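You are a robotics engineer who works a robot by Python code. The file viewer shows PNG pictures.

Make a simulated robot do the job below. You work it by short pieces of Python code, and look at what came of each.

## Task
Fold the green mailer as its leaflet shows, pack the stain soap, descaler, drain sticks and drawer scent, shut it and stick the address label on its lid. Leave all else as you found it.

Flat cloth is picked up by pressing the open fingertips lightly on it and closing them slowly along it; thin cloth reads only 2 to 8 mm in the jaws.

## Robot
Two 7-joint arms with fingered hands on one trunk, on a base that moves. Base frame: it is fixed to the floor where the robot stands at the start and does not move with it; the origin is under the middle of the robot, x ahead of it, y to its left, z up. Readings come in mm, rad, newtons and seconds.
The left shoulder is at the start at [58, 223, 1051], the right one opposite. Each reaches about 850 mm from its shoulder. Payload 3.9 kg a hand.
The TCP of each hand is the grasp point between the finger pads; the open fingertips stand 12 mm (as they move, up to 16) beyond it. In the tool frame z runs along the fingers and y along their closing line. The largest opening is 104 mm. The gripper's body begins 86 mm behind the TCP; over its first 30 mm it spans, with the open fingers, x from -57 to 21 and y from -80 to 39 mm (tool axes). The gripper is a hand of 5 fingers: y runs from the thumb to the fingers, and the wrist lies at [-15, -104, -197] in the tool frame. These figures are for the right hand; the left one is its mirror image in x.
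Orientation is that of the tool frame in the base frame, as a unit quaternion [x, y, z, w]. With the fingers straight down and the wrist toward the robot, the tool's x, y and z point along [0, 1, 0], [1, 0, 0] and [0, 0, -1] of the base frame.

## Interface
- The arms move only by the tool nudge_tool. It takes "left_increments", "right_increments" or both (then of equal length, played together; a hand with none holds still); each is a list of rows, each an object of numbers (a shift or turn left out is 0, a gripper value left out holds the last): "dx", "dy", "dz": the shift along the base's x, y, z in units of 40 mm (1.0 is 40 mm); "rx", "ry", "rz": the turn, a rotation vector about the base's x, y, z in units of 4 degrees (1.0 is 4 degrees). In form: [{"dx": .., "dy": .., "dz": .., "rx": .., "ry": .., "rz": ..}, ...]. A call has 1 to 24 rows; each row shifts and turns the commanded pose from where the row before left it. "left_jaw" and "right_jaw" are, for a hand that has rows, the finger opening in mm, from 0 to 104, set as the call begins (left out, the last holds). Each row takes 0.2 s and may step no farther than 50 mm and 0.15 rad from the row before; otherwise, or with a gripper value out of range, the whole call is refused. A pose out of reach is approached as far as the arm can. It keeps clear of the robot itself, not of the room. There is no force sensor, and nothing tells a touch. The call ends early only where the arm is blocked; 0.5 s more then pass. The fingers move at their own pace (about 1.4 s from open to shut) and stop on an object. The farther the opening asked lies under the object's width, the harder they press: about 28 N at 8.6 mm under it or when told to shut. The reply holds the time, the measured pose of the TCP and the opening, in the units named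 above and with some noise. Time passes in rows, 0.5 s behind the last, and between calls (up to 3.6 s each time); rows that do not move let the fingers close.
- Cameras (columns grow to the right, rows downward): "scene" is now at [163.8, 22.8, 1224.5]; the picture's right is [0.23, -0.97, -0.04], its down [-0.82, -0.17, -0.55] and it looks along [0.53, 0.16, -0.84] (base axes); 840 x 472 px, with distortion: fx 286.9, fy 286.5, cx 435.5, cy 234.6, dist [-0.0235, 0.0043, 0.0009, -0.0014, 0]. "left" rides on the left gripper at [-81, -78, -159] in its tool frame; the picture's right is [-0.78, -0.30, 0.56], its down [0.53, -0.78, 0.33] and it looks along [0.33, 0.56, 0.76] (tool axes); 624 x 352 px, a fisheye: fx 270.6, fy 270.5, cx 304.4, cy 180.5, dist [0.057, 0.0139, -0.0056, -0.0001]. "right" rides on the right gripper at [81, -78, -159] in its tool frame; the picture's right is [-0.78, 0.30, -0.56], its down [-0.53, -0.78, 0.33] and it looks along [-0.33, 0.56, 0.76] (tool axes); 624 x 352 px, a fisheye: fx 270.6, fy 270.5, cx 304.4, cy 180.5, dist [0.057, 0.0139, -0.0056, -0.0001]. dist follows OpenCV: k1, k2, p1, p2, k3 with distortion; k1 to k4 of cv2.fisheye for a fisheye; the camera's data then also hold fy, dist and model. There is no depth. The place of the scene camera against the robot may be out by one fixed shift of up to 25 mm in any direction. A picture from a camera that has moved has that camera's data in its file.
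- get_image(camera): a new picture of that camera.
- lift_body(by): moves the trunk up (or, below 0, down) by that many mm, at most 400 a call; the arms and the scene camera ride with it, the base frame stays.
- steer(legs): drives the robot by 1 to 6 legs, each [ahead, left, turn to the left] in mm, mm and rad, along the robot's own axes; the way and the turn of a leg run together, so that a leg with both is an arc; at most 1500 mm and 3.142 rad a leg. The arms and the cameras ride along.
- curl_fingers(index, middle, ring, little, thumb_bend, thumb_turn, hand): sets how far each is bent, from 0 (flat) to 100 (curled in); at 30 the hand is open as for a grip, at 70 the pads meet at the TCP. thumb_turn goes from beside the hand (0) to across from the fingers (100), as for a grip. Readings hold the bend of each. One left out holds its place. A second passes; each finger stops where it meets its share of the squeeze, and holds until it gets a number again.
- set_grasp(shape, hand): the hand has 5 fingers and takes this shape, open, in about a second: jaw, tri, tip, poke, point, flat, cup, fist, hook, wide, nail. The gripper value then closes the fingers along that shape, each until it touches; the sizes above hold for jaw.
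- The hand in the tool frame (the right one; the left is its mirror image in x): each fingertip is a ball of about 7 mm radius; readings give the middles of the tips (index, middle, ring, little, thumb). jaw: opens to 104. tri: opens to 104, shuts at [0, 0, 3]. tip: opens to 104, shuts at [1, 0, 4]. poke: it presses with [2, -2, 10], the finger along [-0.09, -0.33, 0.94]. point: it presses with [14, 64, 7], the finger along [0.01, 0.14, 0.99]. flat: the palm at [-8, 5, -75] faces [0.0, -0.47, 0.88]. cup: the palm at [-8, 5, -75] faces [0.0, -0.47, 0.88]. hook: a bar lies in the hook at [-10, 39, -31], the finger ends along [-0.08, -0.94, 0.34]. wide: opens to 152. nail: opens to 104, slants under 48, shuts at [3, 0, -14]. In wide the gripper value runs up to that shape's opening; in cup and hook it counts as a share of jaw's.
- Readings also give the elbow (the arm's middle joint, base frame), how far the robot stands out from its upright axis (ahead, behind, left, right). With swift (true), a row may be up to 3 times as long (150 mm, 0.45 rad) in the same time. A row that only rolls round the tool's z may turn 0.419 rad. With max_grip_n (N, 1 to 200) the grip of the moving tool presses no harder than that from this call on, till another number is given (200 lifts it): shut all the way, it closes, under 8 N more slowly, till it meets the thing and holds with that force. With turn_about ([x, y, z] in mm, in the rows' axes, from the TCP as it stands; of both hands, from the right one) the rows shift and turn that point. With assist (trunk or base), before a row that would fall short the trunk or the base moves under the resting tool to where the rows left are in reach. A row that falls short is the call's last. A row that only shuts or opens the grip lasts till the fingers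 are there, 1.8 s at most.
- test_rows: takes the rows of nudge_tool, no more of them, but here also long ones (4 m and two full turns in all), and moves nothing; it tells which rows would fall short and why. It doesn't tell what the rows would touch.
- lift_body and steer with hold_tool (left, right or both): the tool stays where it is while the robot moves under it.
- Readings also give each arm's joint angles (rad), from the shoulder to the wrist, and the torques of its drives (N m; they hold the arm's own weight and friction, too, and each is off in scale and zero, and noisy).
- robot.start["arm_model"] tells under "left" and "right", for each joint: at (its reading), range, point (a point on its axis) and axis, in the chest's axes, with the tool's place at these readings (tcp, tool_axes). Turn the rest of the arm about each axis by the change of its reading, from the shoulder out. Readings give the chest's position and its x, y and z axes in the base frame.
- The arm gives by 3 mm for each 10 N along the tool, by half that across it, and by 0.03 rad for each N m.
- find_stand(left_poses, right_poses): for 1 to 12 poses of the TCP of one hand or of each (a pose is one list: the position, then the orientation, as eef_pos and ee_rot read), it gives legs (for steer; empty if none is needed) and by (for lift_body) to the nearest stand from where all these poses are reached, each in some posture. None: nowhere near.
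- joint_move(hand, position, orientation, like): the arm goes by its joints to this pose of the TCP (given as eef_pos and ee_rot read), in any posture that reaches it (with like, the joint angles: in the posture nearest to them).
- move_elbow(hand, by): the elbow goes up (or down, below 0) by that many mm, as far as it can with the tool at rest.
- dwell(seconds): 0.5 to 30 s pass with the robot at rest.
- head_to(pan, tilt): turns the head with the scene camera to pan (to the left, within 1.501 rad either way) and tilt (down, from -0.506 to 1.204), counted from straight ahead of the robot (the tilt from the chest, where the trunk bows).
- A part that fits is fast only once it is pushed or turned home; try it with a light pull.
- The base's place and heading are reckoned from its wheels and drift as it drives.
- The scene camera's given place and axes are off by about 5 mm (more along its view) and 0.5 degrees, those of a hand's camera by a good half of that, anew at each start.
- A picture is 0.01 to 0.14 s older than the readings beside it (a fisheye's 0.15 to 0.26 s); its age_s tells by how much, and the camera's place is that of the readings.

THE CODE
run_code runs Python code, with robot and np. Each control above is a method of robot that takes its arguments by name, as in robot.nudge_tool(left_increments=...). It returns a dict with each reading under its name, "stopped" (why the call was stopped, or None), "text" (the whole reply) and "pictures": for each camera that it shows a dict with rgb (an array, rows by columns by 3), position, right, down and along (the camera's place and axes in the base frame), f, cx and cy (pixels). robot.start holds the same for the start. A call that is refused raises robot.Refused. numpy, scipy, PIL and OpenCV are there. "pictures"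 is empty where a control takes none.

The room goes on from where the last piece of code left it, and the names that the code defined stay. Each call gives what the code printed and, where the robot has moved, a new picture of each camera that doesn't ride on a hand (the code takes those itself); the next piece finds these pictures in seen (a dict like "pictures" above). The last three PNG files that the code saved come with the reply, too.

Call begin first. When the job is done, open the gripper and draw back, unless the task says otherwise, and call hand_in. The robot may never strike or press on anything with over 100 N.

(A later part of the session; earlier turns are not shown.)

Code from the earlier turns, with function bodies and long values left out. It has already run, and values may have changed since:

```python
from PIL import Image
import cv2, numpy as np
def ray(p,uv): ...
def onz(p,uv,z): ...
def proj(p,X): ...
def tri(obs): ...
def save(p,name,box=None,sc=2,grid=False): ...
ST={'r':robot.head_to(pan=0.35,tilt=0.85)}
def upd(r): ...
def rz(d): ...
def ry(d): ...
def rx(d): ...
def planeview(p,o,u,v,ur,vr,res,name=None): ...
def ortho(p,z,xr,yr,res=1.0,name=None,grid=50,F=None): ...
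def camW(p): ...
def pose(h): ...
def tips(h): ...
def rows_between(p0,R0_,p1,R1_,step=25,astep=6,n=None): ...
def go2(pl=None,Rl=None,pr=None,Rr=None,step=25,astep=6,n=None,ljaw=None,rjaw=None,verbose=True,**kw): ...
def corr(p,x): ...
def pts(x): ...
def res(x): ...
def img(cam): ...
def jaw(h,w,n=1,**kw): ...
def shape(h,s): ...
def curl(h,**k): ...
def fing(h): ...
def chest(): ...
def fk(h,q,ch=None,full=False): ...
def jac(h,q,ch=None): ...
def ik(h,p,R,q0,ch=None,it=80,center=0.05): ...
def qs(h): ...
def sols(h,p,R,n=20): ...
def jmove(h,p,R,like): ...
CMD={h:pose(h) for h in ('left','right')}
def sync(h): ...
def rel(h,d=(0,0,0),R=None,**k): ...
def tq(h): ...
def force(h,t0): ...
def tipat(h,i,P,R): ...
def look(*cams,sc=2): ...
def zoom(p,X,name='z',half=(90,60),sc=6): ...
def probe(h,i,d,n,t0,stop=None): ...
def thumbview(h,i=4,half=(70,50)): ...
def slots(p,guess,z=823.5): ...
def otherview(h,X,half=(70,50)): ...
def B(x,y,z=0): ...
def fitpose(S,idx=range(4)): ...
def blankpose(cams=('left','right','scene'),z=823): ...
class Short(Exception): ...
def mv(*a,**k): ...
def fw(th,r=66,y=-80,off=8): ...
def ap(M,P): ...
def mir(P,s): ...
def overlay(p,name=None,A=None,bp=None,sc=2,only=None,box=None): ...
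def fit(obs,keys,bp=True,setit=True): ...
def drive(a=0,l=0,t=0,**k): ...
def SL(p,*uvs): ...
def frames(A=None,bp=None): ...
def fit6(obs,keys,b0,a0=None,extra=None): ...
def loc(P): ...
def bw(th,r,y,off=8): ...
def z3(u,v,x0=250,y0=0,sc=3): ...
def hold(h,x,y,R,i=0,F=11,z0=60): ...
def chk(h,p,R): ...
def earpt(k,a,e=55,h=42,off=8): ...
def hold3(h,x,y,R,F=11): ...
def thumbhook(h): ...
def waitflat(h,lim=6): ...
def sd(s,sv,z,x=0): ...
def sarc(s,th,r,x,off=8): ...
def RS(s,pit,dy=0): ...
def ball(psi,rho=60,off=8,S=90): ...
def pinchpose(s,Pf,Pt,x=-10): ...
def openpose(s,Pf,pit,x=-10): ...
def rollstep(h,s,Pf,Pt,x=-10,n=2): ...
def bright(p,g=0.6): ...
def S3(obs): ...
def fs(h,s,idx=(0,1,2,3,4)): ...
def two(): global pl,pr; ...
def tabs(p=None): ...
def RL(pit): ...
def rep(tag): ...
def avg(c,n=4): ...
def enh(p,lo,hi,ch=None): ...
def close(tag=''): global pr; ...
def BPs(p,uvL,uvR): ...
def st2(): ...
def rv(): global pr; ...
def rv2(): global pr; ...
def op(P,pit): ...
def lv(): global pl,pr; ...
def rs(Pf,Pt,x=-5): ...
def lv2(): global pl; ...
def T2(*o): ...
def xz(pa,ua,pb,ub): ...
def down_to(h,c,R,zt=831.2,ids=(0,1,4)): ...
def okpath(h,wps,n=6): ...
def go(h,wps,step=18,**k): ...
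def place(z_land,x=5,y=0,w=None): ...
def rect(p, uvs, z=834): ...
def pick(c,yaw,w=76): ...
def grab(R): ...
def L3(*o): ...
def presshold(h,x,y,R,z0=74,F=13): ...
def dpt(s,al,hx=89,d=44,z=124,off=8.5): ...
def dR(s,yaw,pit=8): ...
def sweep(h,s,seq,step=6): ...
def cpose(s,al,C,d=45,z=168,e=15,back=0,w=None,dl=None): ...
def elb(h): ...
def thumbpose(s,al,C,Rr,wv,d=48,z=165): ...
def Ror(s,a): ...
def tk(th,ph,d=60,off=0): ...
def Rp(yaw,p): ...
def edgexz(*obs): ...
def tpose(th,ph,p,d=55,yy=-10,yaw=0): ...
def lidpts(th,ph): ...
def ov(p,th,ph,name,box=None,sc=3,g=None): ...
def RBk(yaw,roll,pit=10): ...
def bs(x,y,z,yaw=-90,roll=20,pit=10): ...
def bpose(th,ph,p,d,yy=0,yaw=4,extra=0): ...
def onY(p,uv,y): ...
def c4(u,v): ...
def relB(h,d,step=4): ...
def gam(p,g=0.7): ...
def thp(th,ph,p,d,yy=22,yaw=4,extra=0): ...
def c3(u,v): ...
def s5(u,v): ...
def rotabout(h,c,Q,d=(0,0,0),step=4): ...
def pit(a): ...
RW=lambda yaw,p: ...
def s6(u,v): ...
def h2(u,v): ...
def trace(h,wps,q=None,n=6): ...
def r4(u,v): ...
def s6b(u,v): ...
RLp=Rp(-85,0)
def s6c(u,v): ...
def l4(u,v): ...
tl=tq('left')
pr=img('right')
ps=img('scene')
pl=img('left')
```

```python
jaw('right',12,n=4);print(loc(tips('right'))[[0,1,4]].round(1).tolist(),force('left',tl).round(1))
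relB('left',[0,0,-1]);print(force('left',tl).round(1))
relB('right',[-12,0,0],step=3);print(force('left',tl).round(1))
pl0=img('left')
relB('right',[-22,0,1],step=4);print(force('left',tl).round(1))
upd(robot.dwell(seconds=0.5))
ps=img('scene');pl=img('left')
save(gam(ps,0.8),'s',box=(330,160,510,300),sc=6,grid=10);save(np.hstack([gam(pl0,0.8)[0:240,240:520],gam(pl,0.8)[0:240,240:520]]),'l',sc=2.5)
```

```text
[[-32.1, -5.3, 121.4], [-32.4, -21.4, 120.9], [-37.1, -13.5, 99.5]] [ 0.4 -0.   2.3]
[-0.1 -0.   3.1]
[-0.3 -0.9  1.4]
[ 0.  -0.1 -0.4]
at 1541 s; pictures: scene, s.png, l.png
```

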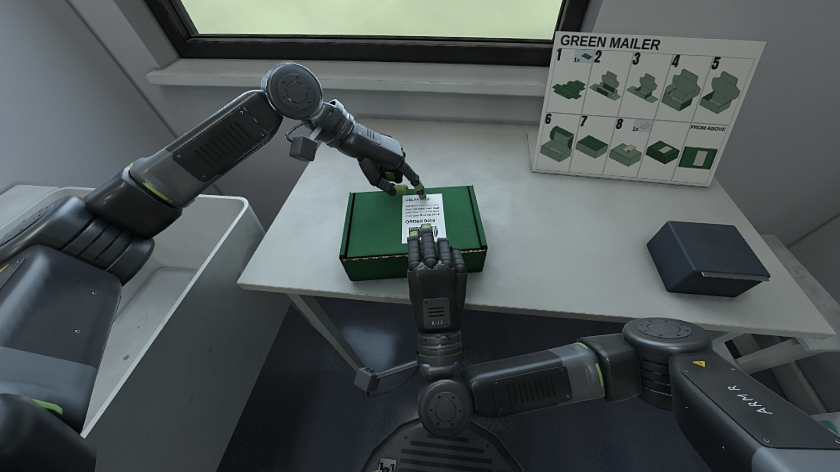

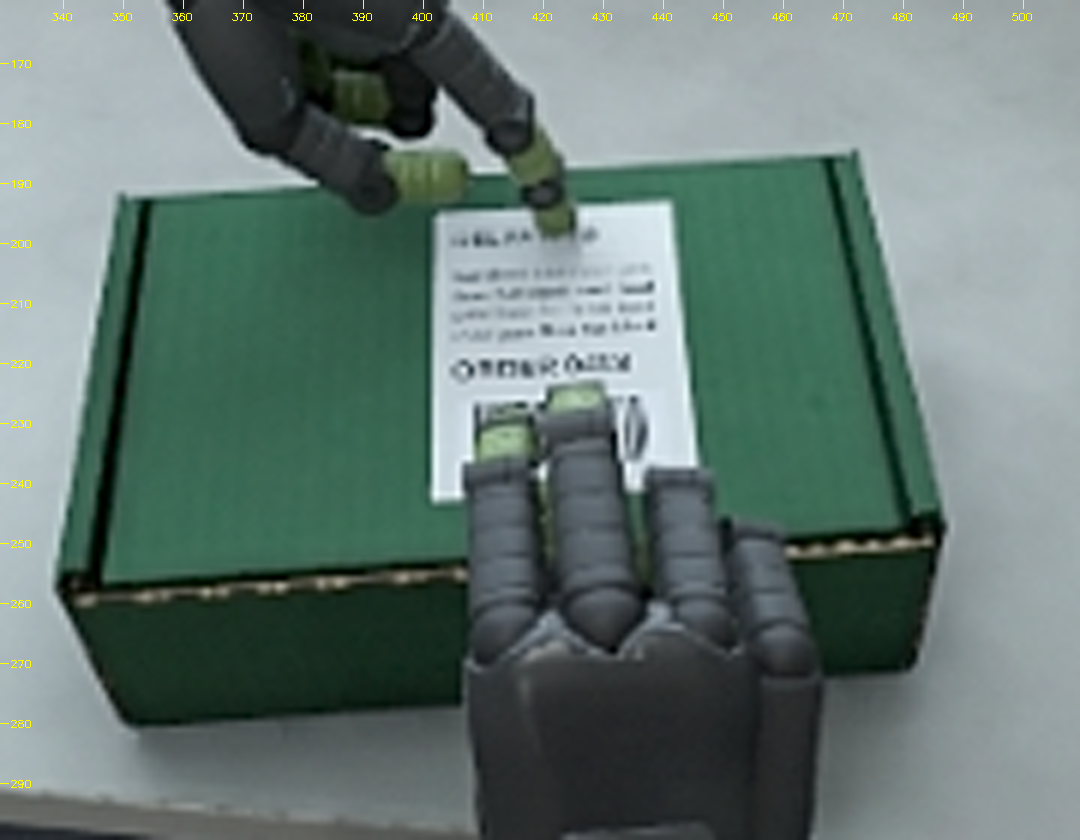

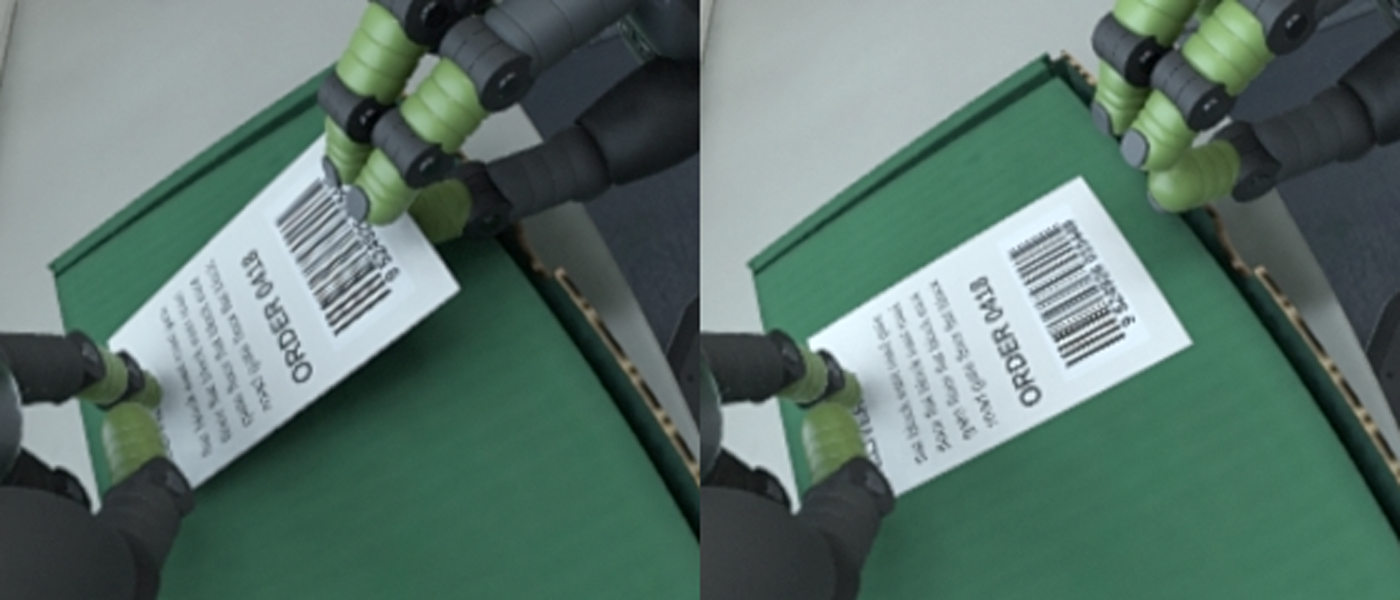

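```python
wp=[(B(-80,-18,150),Rp(0,83)),(np.array([500,0,1020]),RW(10,82)),(np.array([520,-150,1020]),RW(10,82))]
print(okpath('right',wp));go('right',wp,step=16,rjaw=50)
def presspt(x,y,F=9,hold=1.0):
    go('left',[tipat('left',0,B(x,y,97),RLp),tipat('left',0,B(x,y,88),RLp)],step=8);t=tq('left')
    for k in range(9):
        relB('left',[0,0,-2.2]);f=force('left',t)
        if f[2]>F: break
    upd(robot.dwell(seconds=hold));print((x,y),loc(tips('left'))[0].round(1),force('left',t).round(1))
    p,R=CMD['left'];go('left',[(p+[0,0,20],R)],step=8)
relB('left',[0,0,10])
presspt(2,-19)
pl=img('left');save(gam(pl,0.8),'l',sc=2)
```

```text
(np.True_, np.float64(0.0), np.float64(0.25))
(2, -19) [  0.9 -17.7  83. ] [0.2 0.1 9.9]
at 1556 s; pictures: scene, l.png
```

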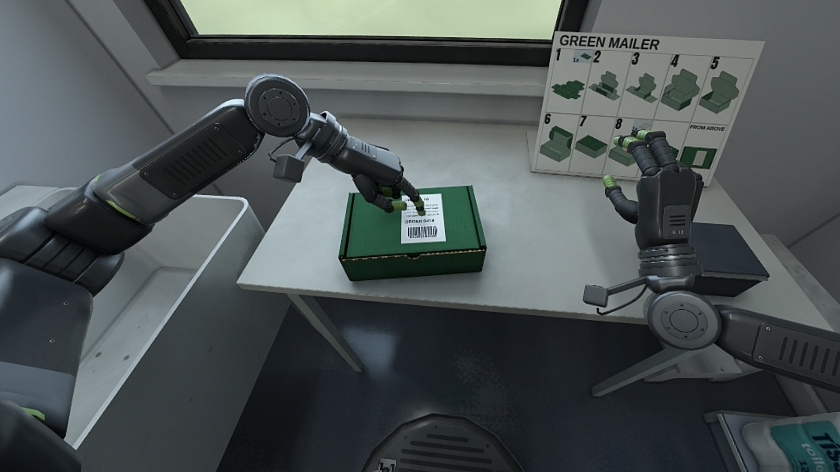

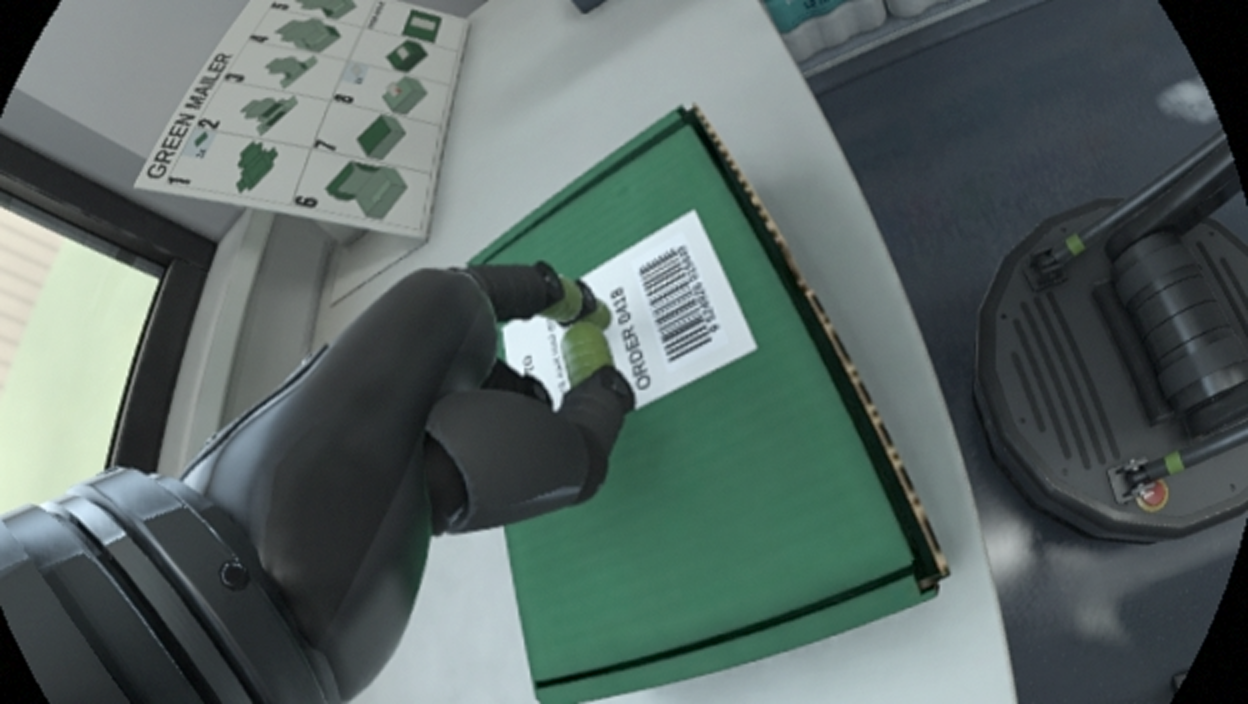

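```python
for x,y in ((45,6),(45,-44),(2,-44),(-43,-44),(-43,6),(2,6)):
    presspt(x,y,F=8,hold=0.7)
go('left',[tipat('left',0,B(25,60,140),RLp)],step=14)
psA=avg('scene',3)
go('left',[tipat('left',0,B(-35,-25,97),RLp),tipat('left',0,B(-35,-25,87),RLp)],step=10);t=tq('left')
for k in range(8):
    relB('left',[0,0,-1.5]);f=force('left',t)
    if f[2]>3: break
print(f.round(1))
for k in range(4):
    relB('left',[0,2,0]);print(loc(tips('left'))[0].round(1),force('left',t).round(1))
relB('left',[0,0,20]);go('left',[tipat('left',0,B(25,60,140),RLp)],step=14)
psB=avg('scene',3)
save(np.vstack([gam(psA,0.8)[175:290,330:500],gam(psB,0.8)[175:290,330:500]]),'s',sc=5)
```

```text
(45, 6) [43.4  5.9 82.9] [-0.4  1.   9.7]
(45, -44) [ 43.4 -44.1  83.1] [0.1 0.7 7.5]
(2, -44) [  0.4 -46.4  81.2] [0.1 0.9 9.7]
(-43, -44) [-44.7 -45.5  79.2] [-1.  -0.3  9.6]
(-43, 6) [-45.5   6.   79. ] [-0.8 -0.   9.8]
(2, 6) [-0.6  5.2 82.5] [-0.1  0.8  8.3]
[-0.4 -0.4  3.4]
[-38.9 -24.9  81.4] [ 0.  -0.7  3.8]
[-36.3 -22.4  80.4] [ 0.5 -2.   2.6]
[-37.3 -20.6  80.9] [ 0.5 -2.1  4.1]
[-37.  -18.3  81.2] [ 0.7 -2.3  4. ]
at 1612 s; pictures: scene, s.png
```

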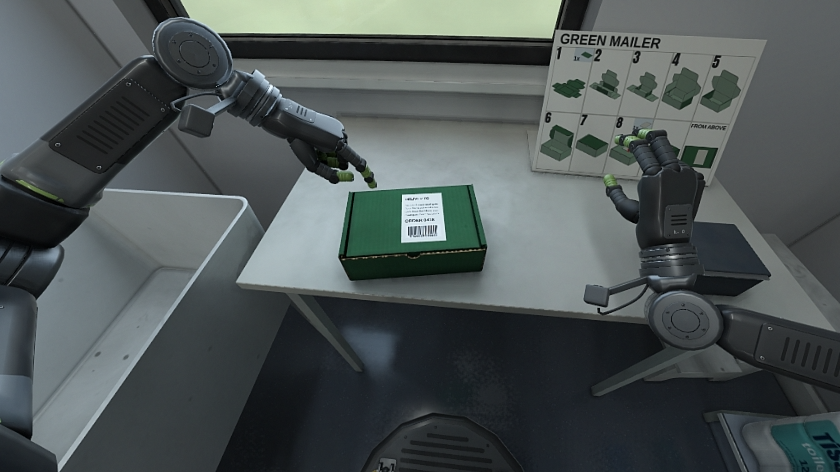

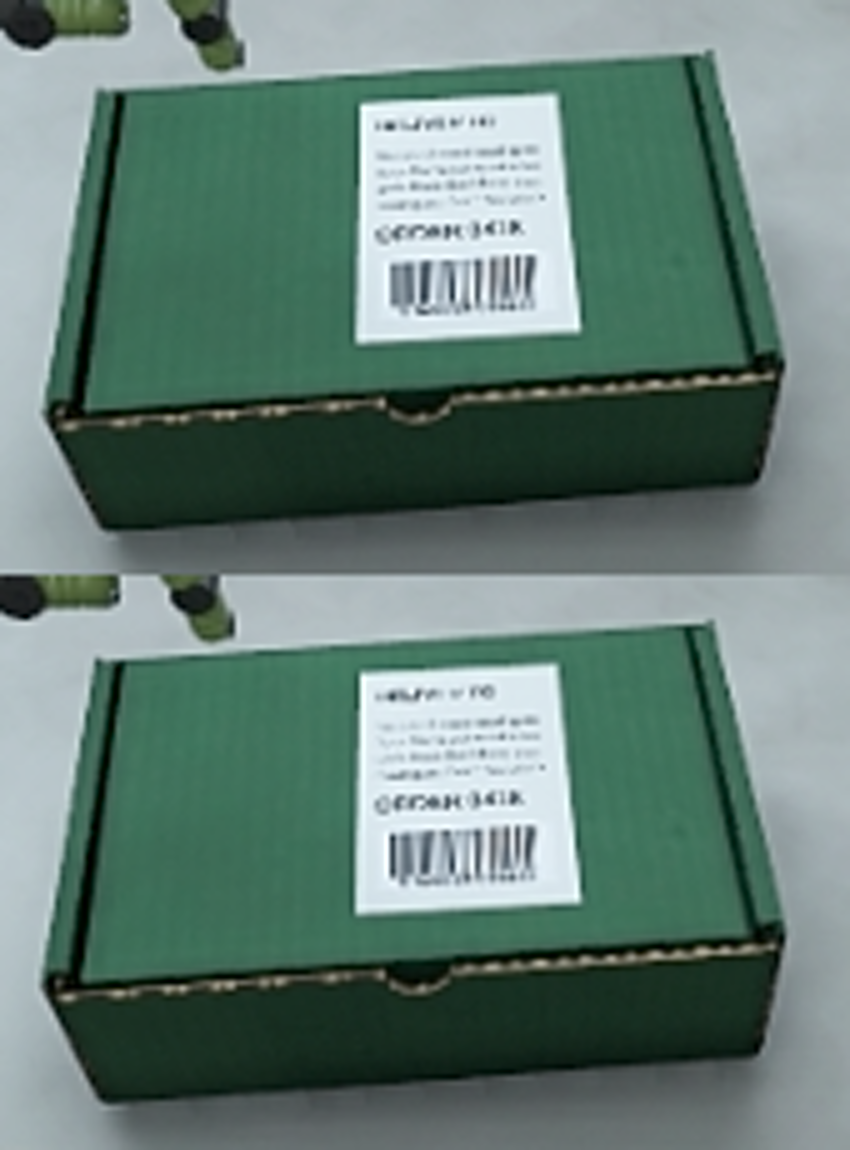

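```python
presspt(2,-19,F=15,hold=2.5)
go('left',[tipat('left',0,B(0,0,150),RLp)],step=14)
curl('left',index=0);print(ST['r']['left_fingertips'])
RT=Rp(-85,-24)
wp=[tipat('left',0,B(-25,-35,140),RT),tipat('left',0,B(-25,-35,92),RT)]
print(okpath('left',wp));go('left',wp,step=10);print(loc(tips('left')).round(0).tolist(),elb('left'))
upd(robot.dwell(seconds=0.5));t=tq('left')
for k in range(10):
    relB('left',[0,0,-2]);f=force('left',t)
    if f[2]>3: break
print(loc(tips('left'))[0].round(1),f.round(1))
psA=avg('scene',2)
for k in range(6):
    relB('left',[0,3,0]);print(loc(tips('left'))[0].round(1),force('left',t).round(1))
psB=avg('scene',2)
relB('left',[0,0,40],step=10)
save(np.vstack([gam(psA,0.8)[175:290,330:500],gam(psB,0.8)[175:290,330:500]]),'s',sc=5)
```

```text
(2, -19) [  0.8 -19.5  81.3] [ 0.6 -0.2 16.2]
[[-12.1, 94.6, -21.8], [9.2, -7.4, -57.4], [24.9, -9.1, -63.4], [37.0, -10.0, -66.2], [-17.6, 31.0, -27.0]]
(np.True_, np.float64(0.0), np.float64(0.52))
[[-25.0, -36.0, 97.0], [-12.0, 46.0, 168.0], [4.0, 47.0, 175.0], [16.0, 48.0, 178.0], [-37.0, 21.0, 125.0]] [ 306.  489. 1074.]
[-25.8 -40.2  79.5] [ 0.7 -3.3  6.8]
[-26.  -37.7  81.6] [ 1.1 -4.5  6.2]
[-27.2 -33.4  81. ] [ 0.6 -4.1  7.2]
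[-27.6 -31.5  81.2] [ 1.3 -4.3  6.9]
[-27.4 -32.1  80.2] [-0.6 -1.3  5.5]
[-26.  -32.4  81.8] [ 0.7 -1.2  1.2]
[-25.  -17.9  80.1] [ 1.1 -5.1  9.2]
at 1641 s; pictures: scene, s.png
```

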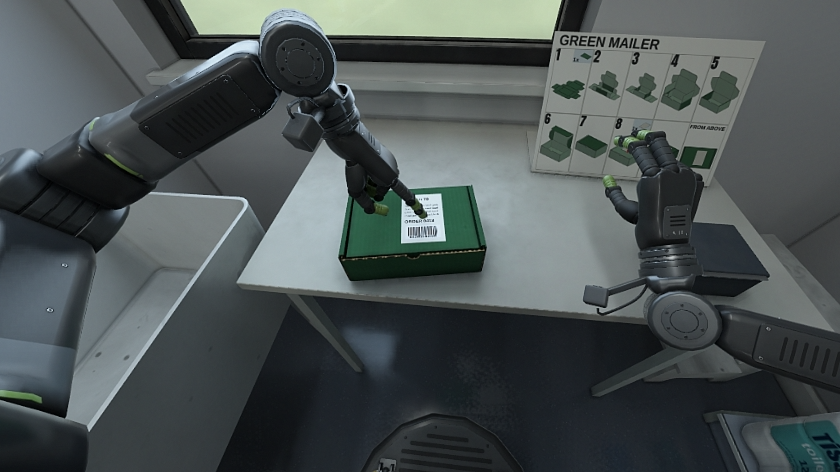

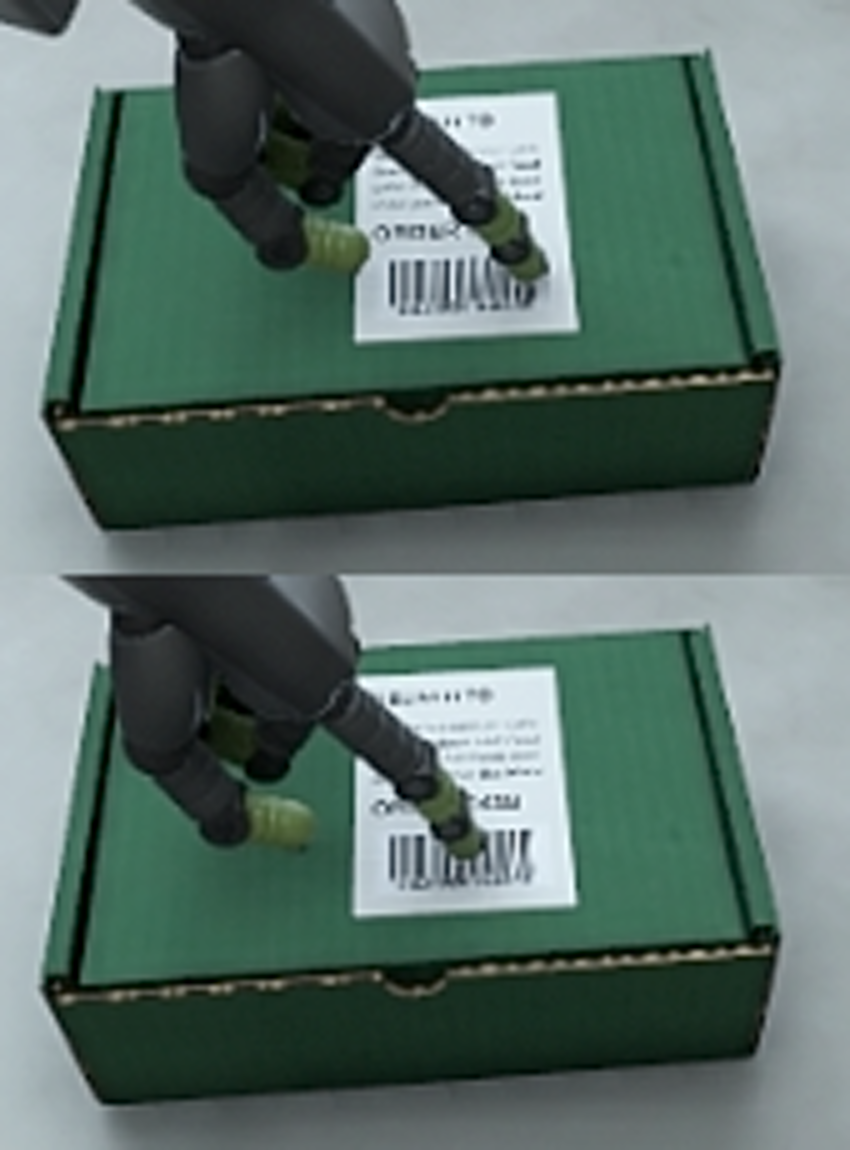

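```python
wp=[tipat('left',0,B(-20,60,220),RT),(B(-10,300,240),Rp(-85,15))]
print(okpath('left',wp));go('left',wp,step=18)
shape('left','jaw');jaw('left',104,n=2,max_grip_n=200)
wp=[(np.array([525,-170,1085]),RW(10,75))];print(okpath('right',wp));go('right',wp,step=16)
shape('right','jaw');jaw('right',104,n=2,max_grip_n=200)
upd(robot.head_to(pan=0.0,tilt=0.8))
upd(robot.dwell(seconds=10))
ps=avg('scene',3);pl=avg('left',2)
save(gam(ps,0.85),'s',sc=2);save(gam(pl,0.8),'l',sc=2)
U,V=np.meshgrid(np.arange(140,-140,-0.3),np.arange(100,-100,-0.3))
X=np.array([B(v,u,75) for u,v in zip(U[::10,::10].ravel(),V[::10,::10].ravel())])
uv=proj(ps,X).reshape(U[::10,::10].shape+(2,)).astype(np.float32);uv=cv2.resize(uv,(U.shape[1],U.shape[0]))
Image.fromarray(cv2.remap(gam(ps,0.85),uv[...,0],uv[...,1],cv2.INTER_CUBIC)).save('top.png')
print(elb('left'),elb('right'))
```

```text
(np.True_, np.float64(0.0), np.float64(0.35))
(np.True_, np.float64(0.0), np.float64(0.16))
[ 117.  612. 1104.] [ 143. -468. 1079.]
at 1663 s; pictures: scene, s.png, l.png, top.png
```

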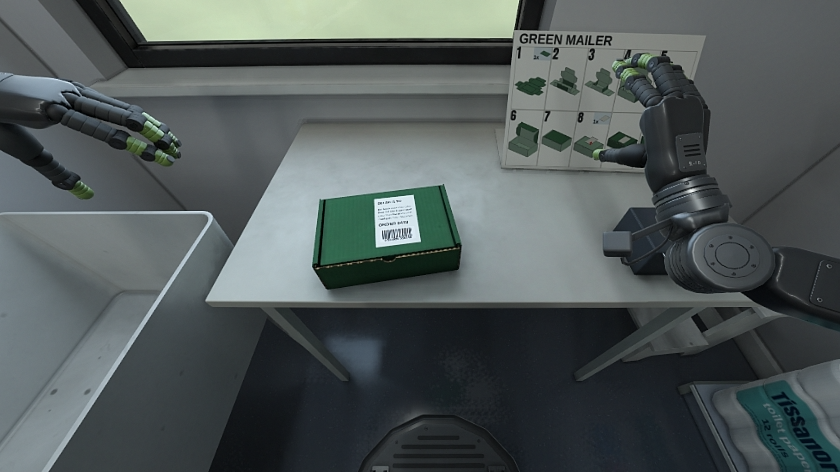

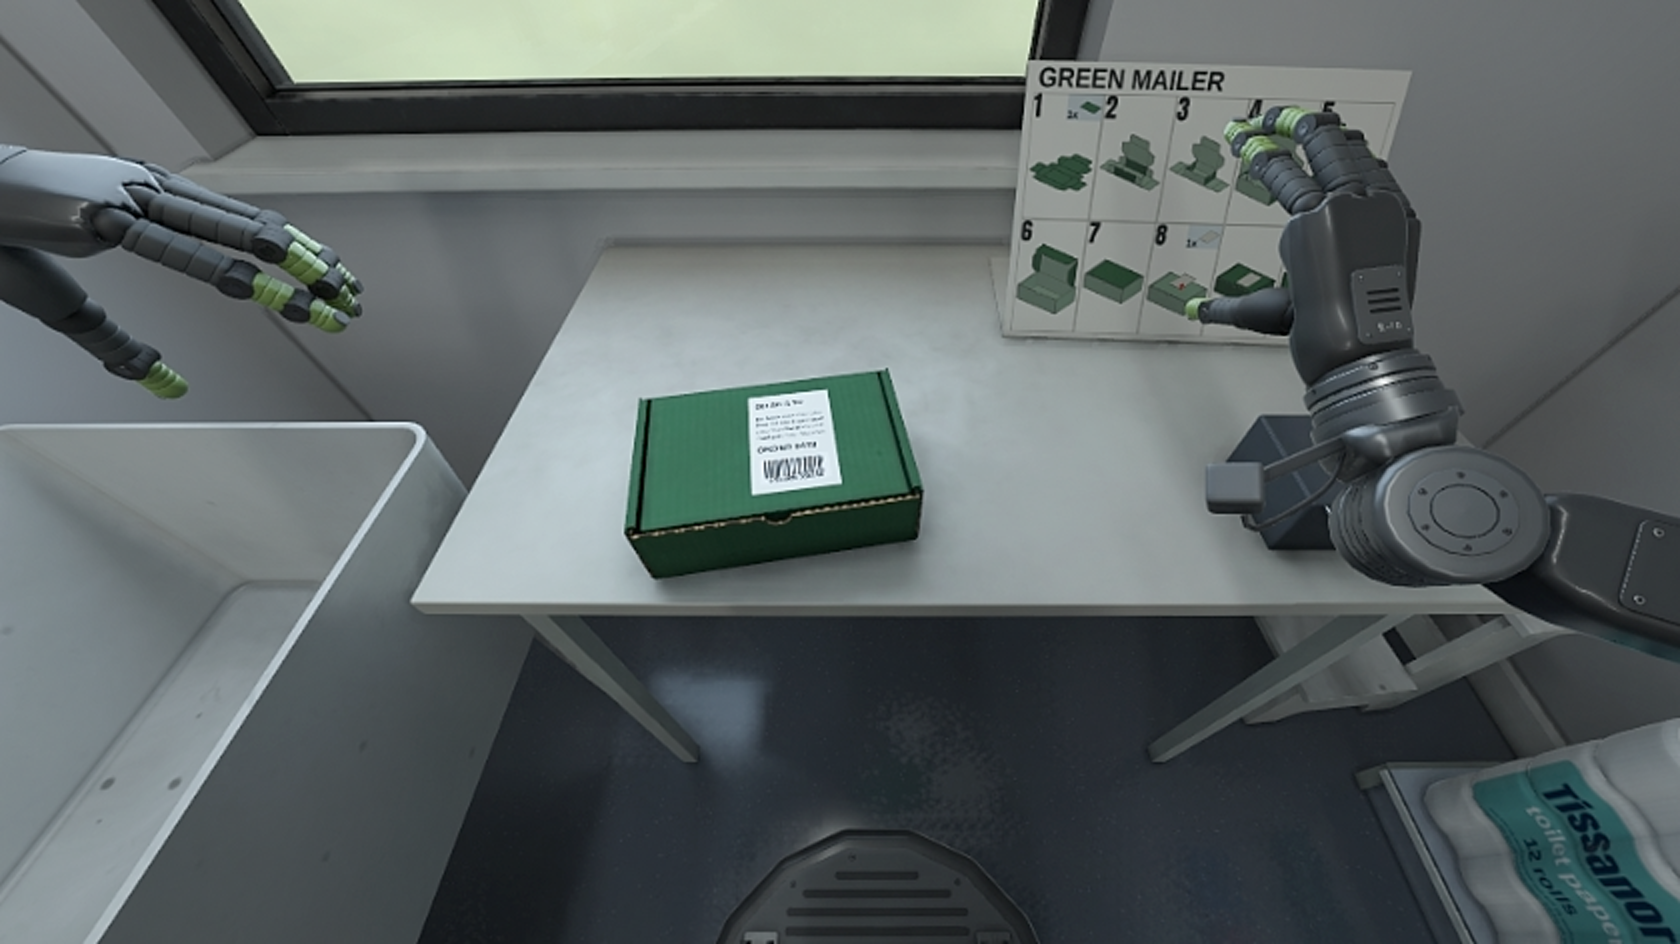

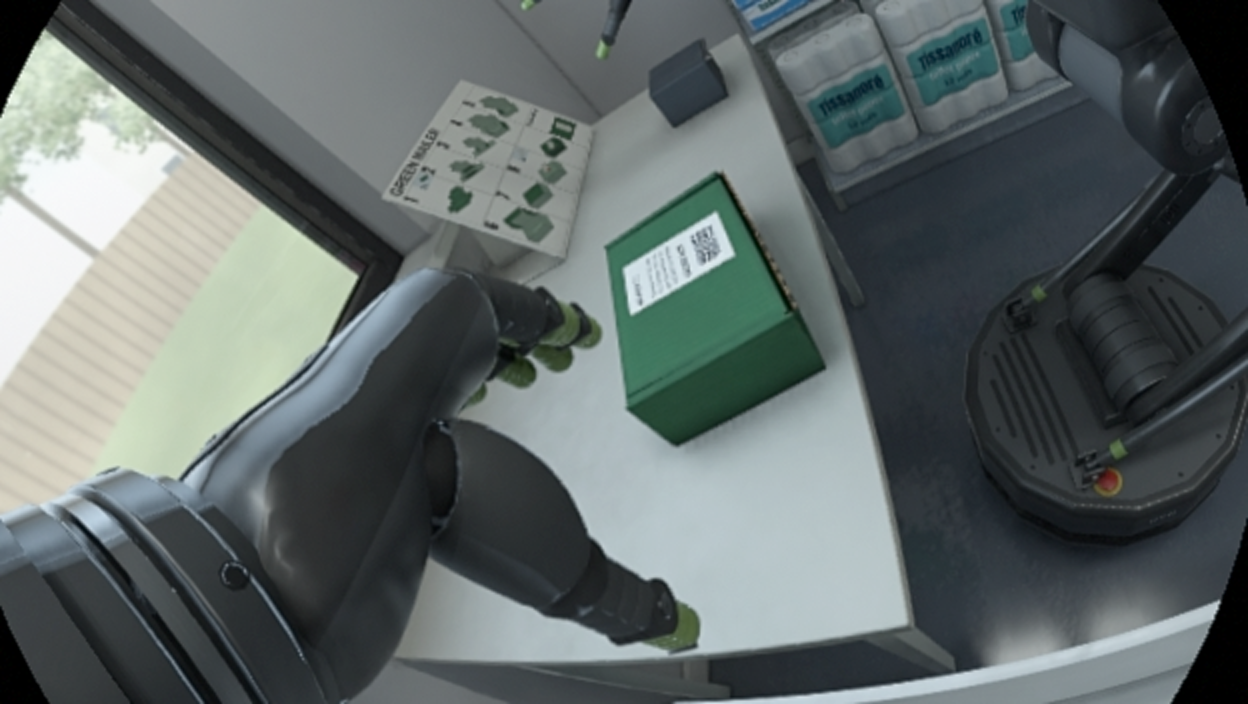

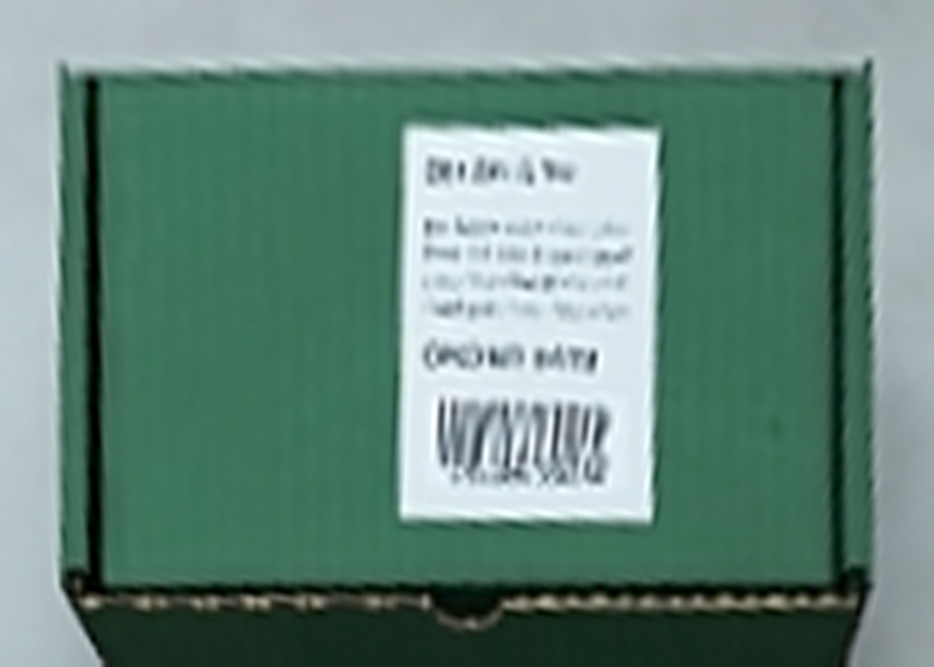

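```python
upd(robot.head_to(pan=1.4,tilt=0.6));pa=img('scene')
upd(robot.head_to(pan=-0.8,tilt=0.65));pb_=img('scene')
save(np.vstack([pa['rgb'],pb_['rgb']]),'a',sc=1.5)
upd(robot.head_to(pan=0.0,tilt=0.8))
```

```text
at 1672 s; pictures: scene, a.png
```

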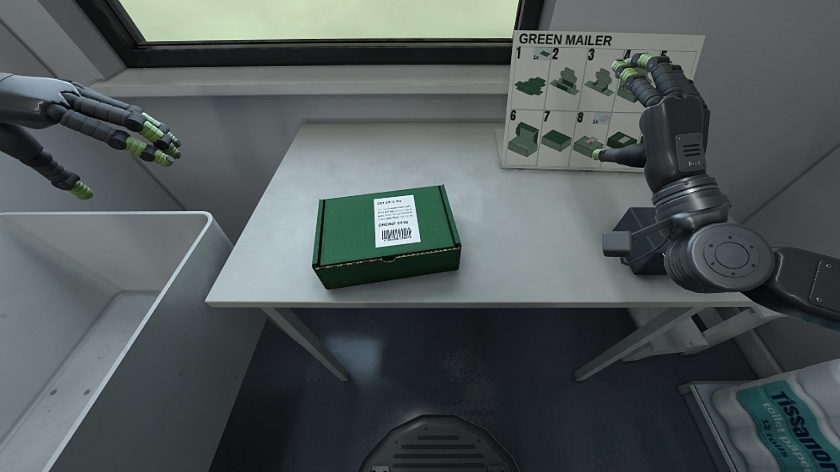

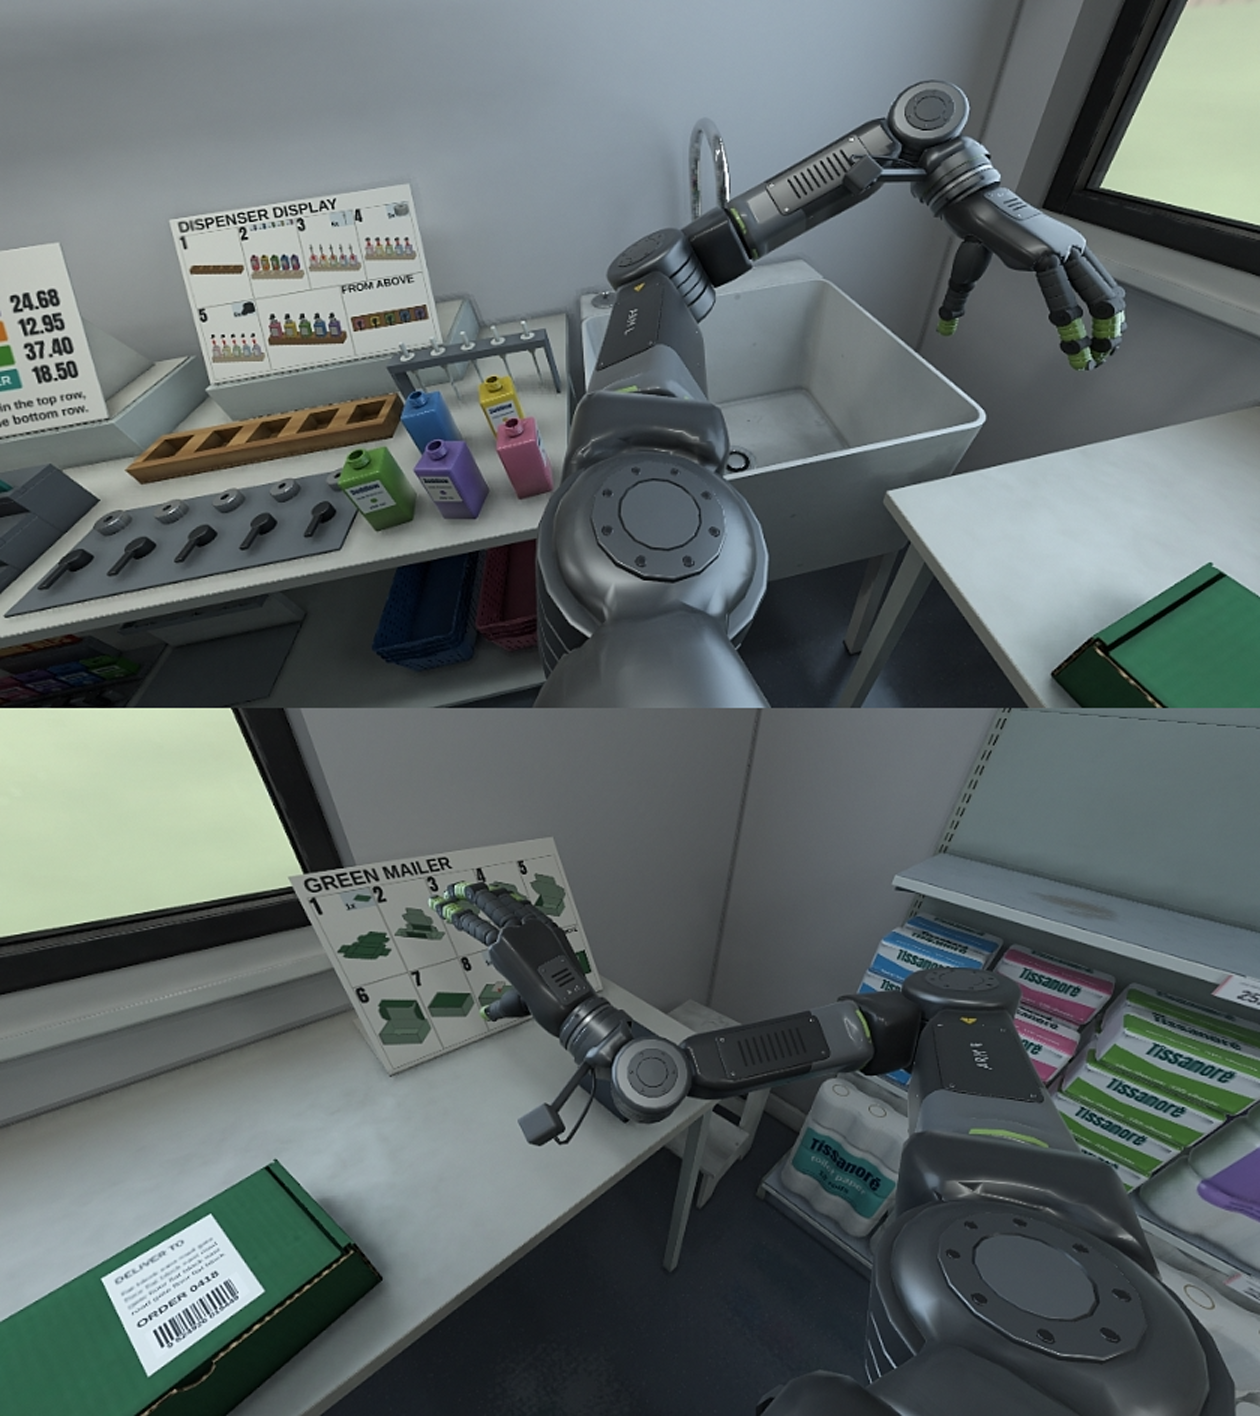

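Request:
hand_in()

```text
Handed in.
```

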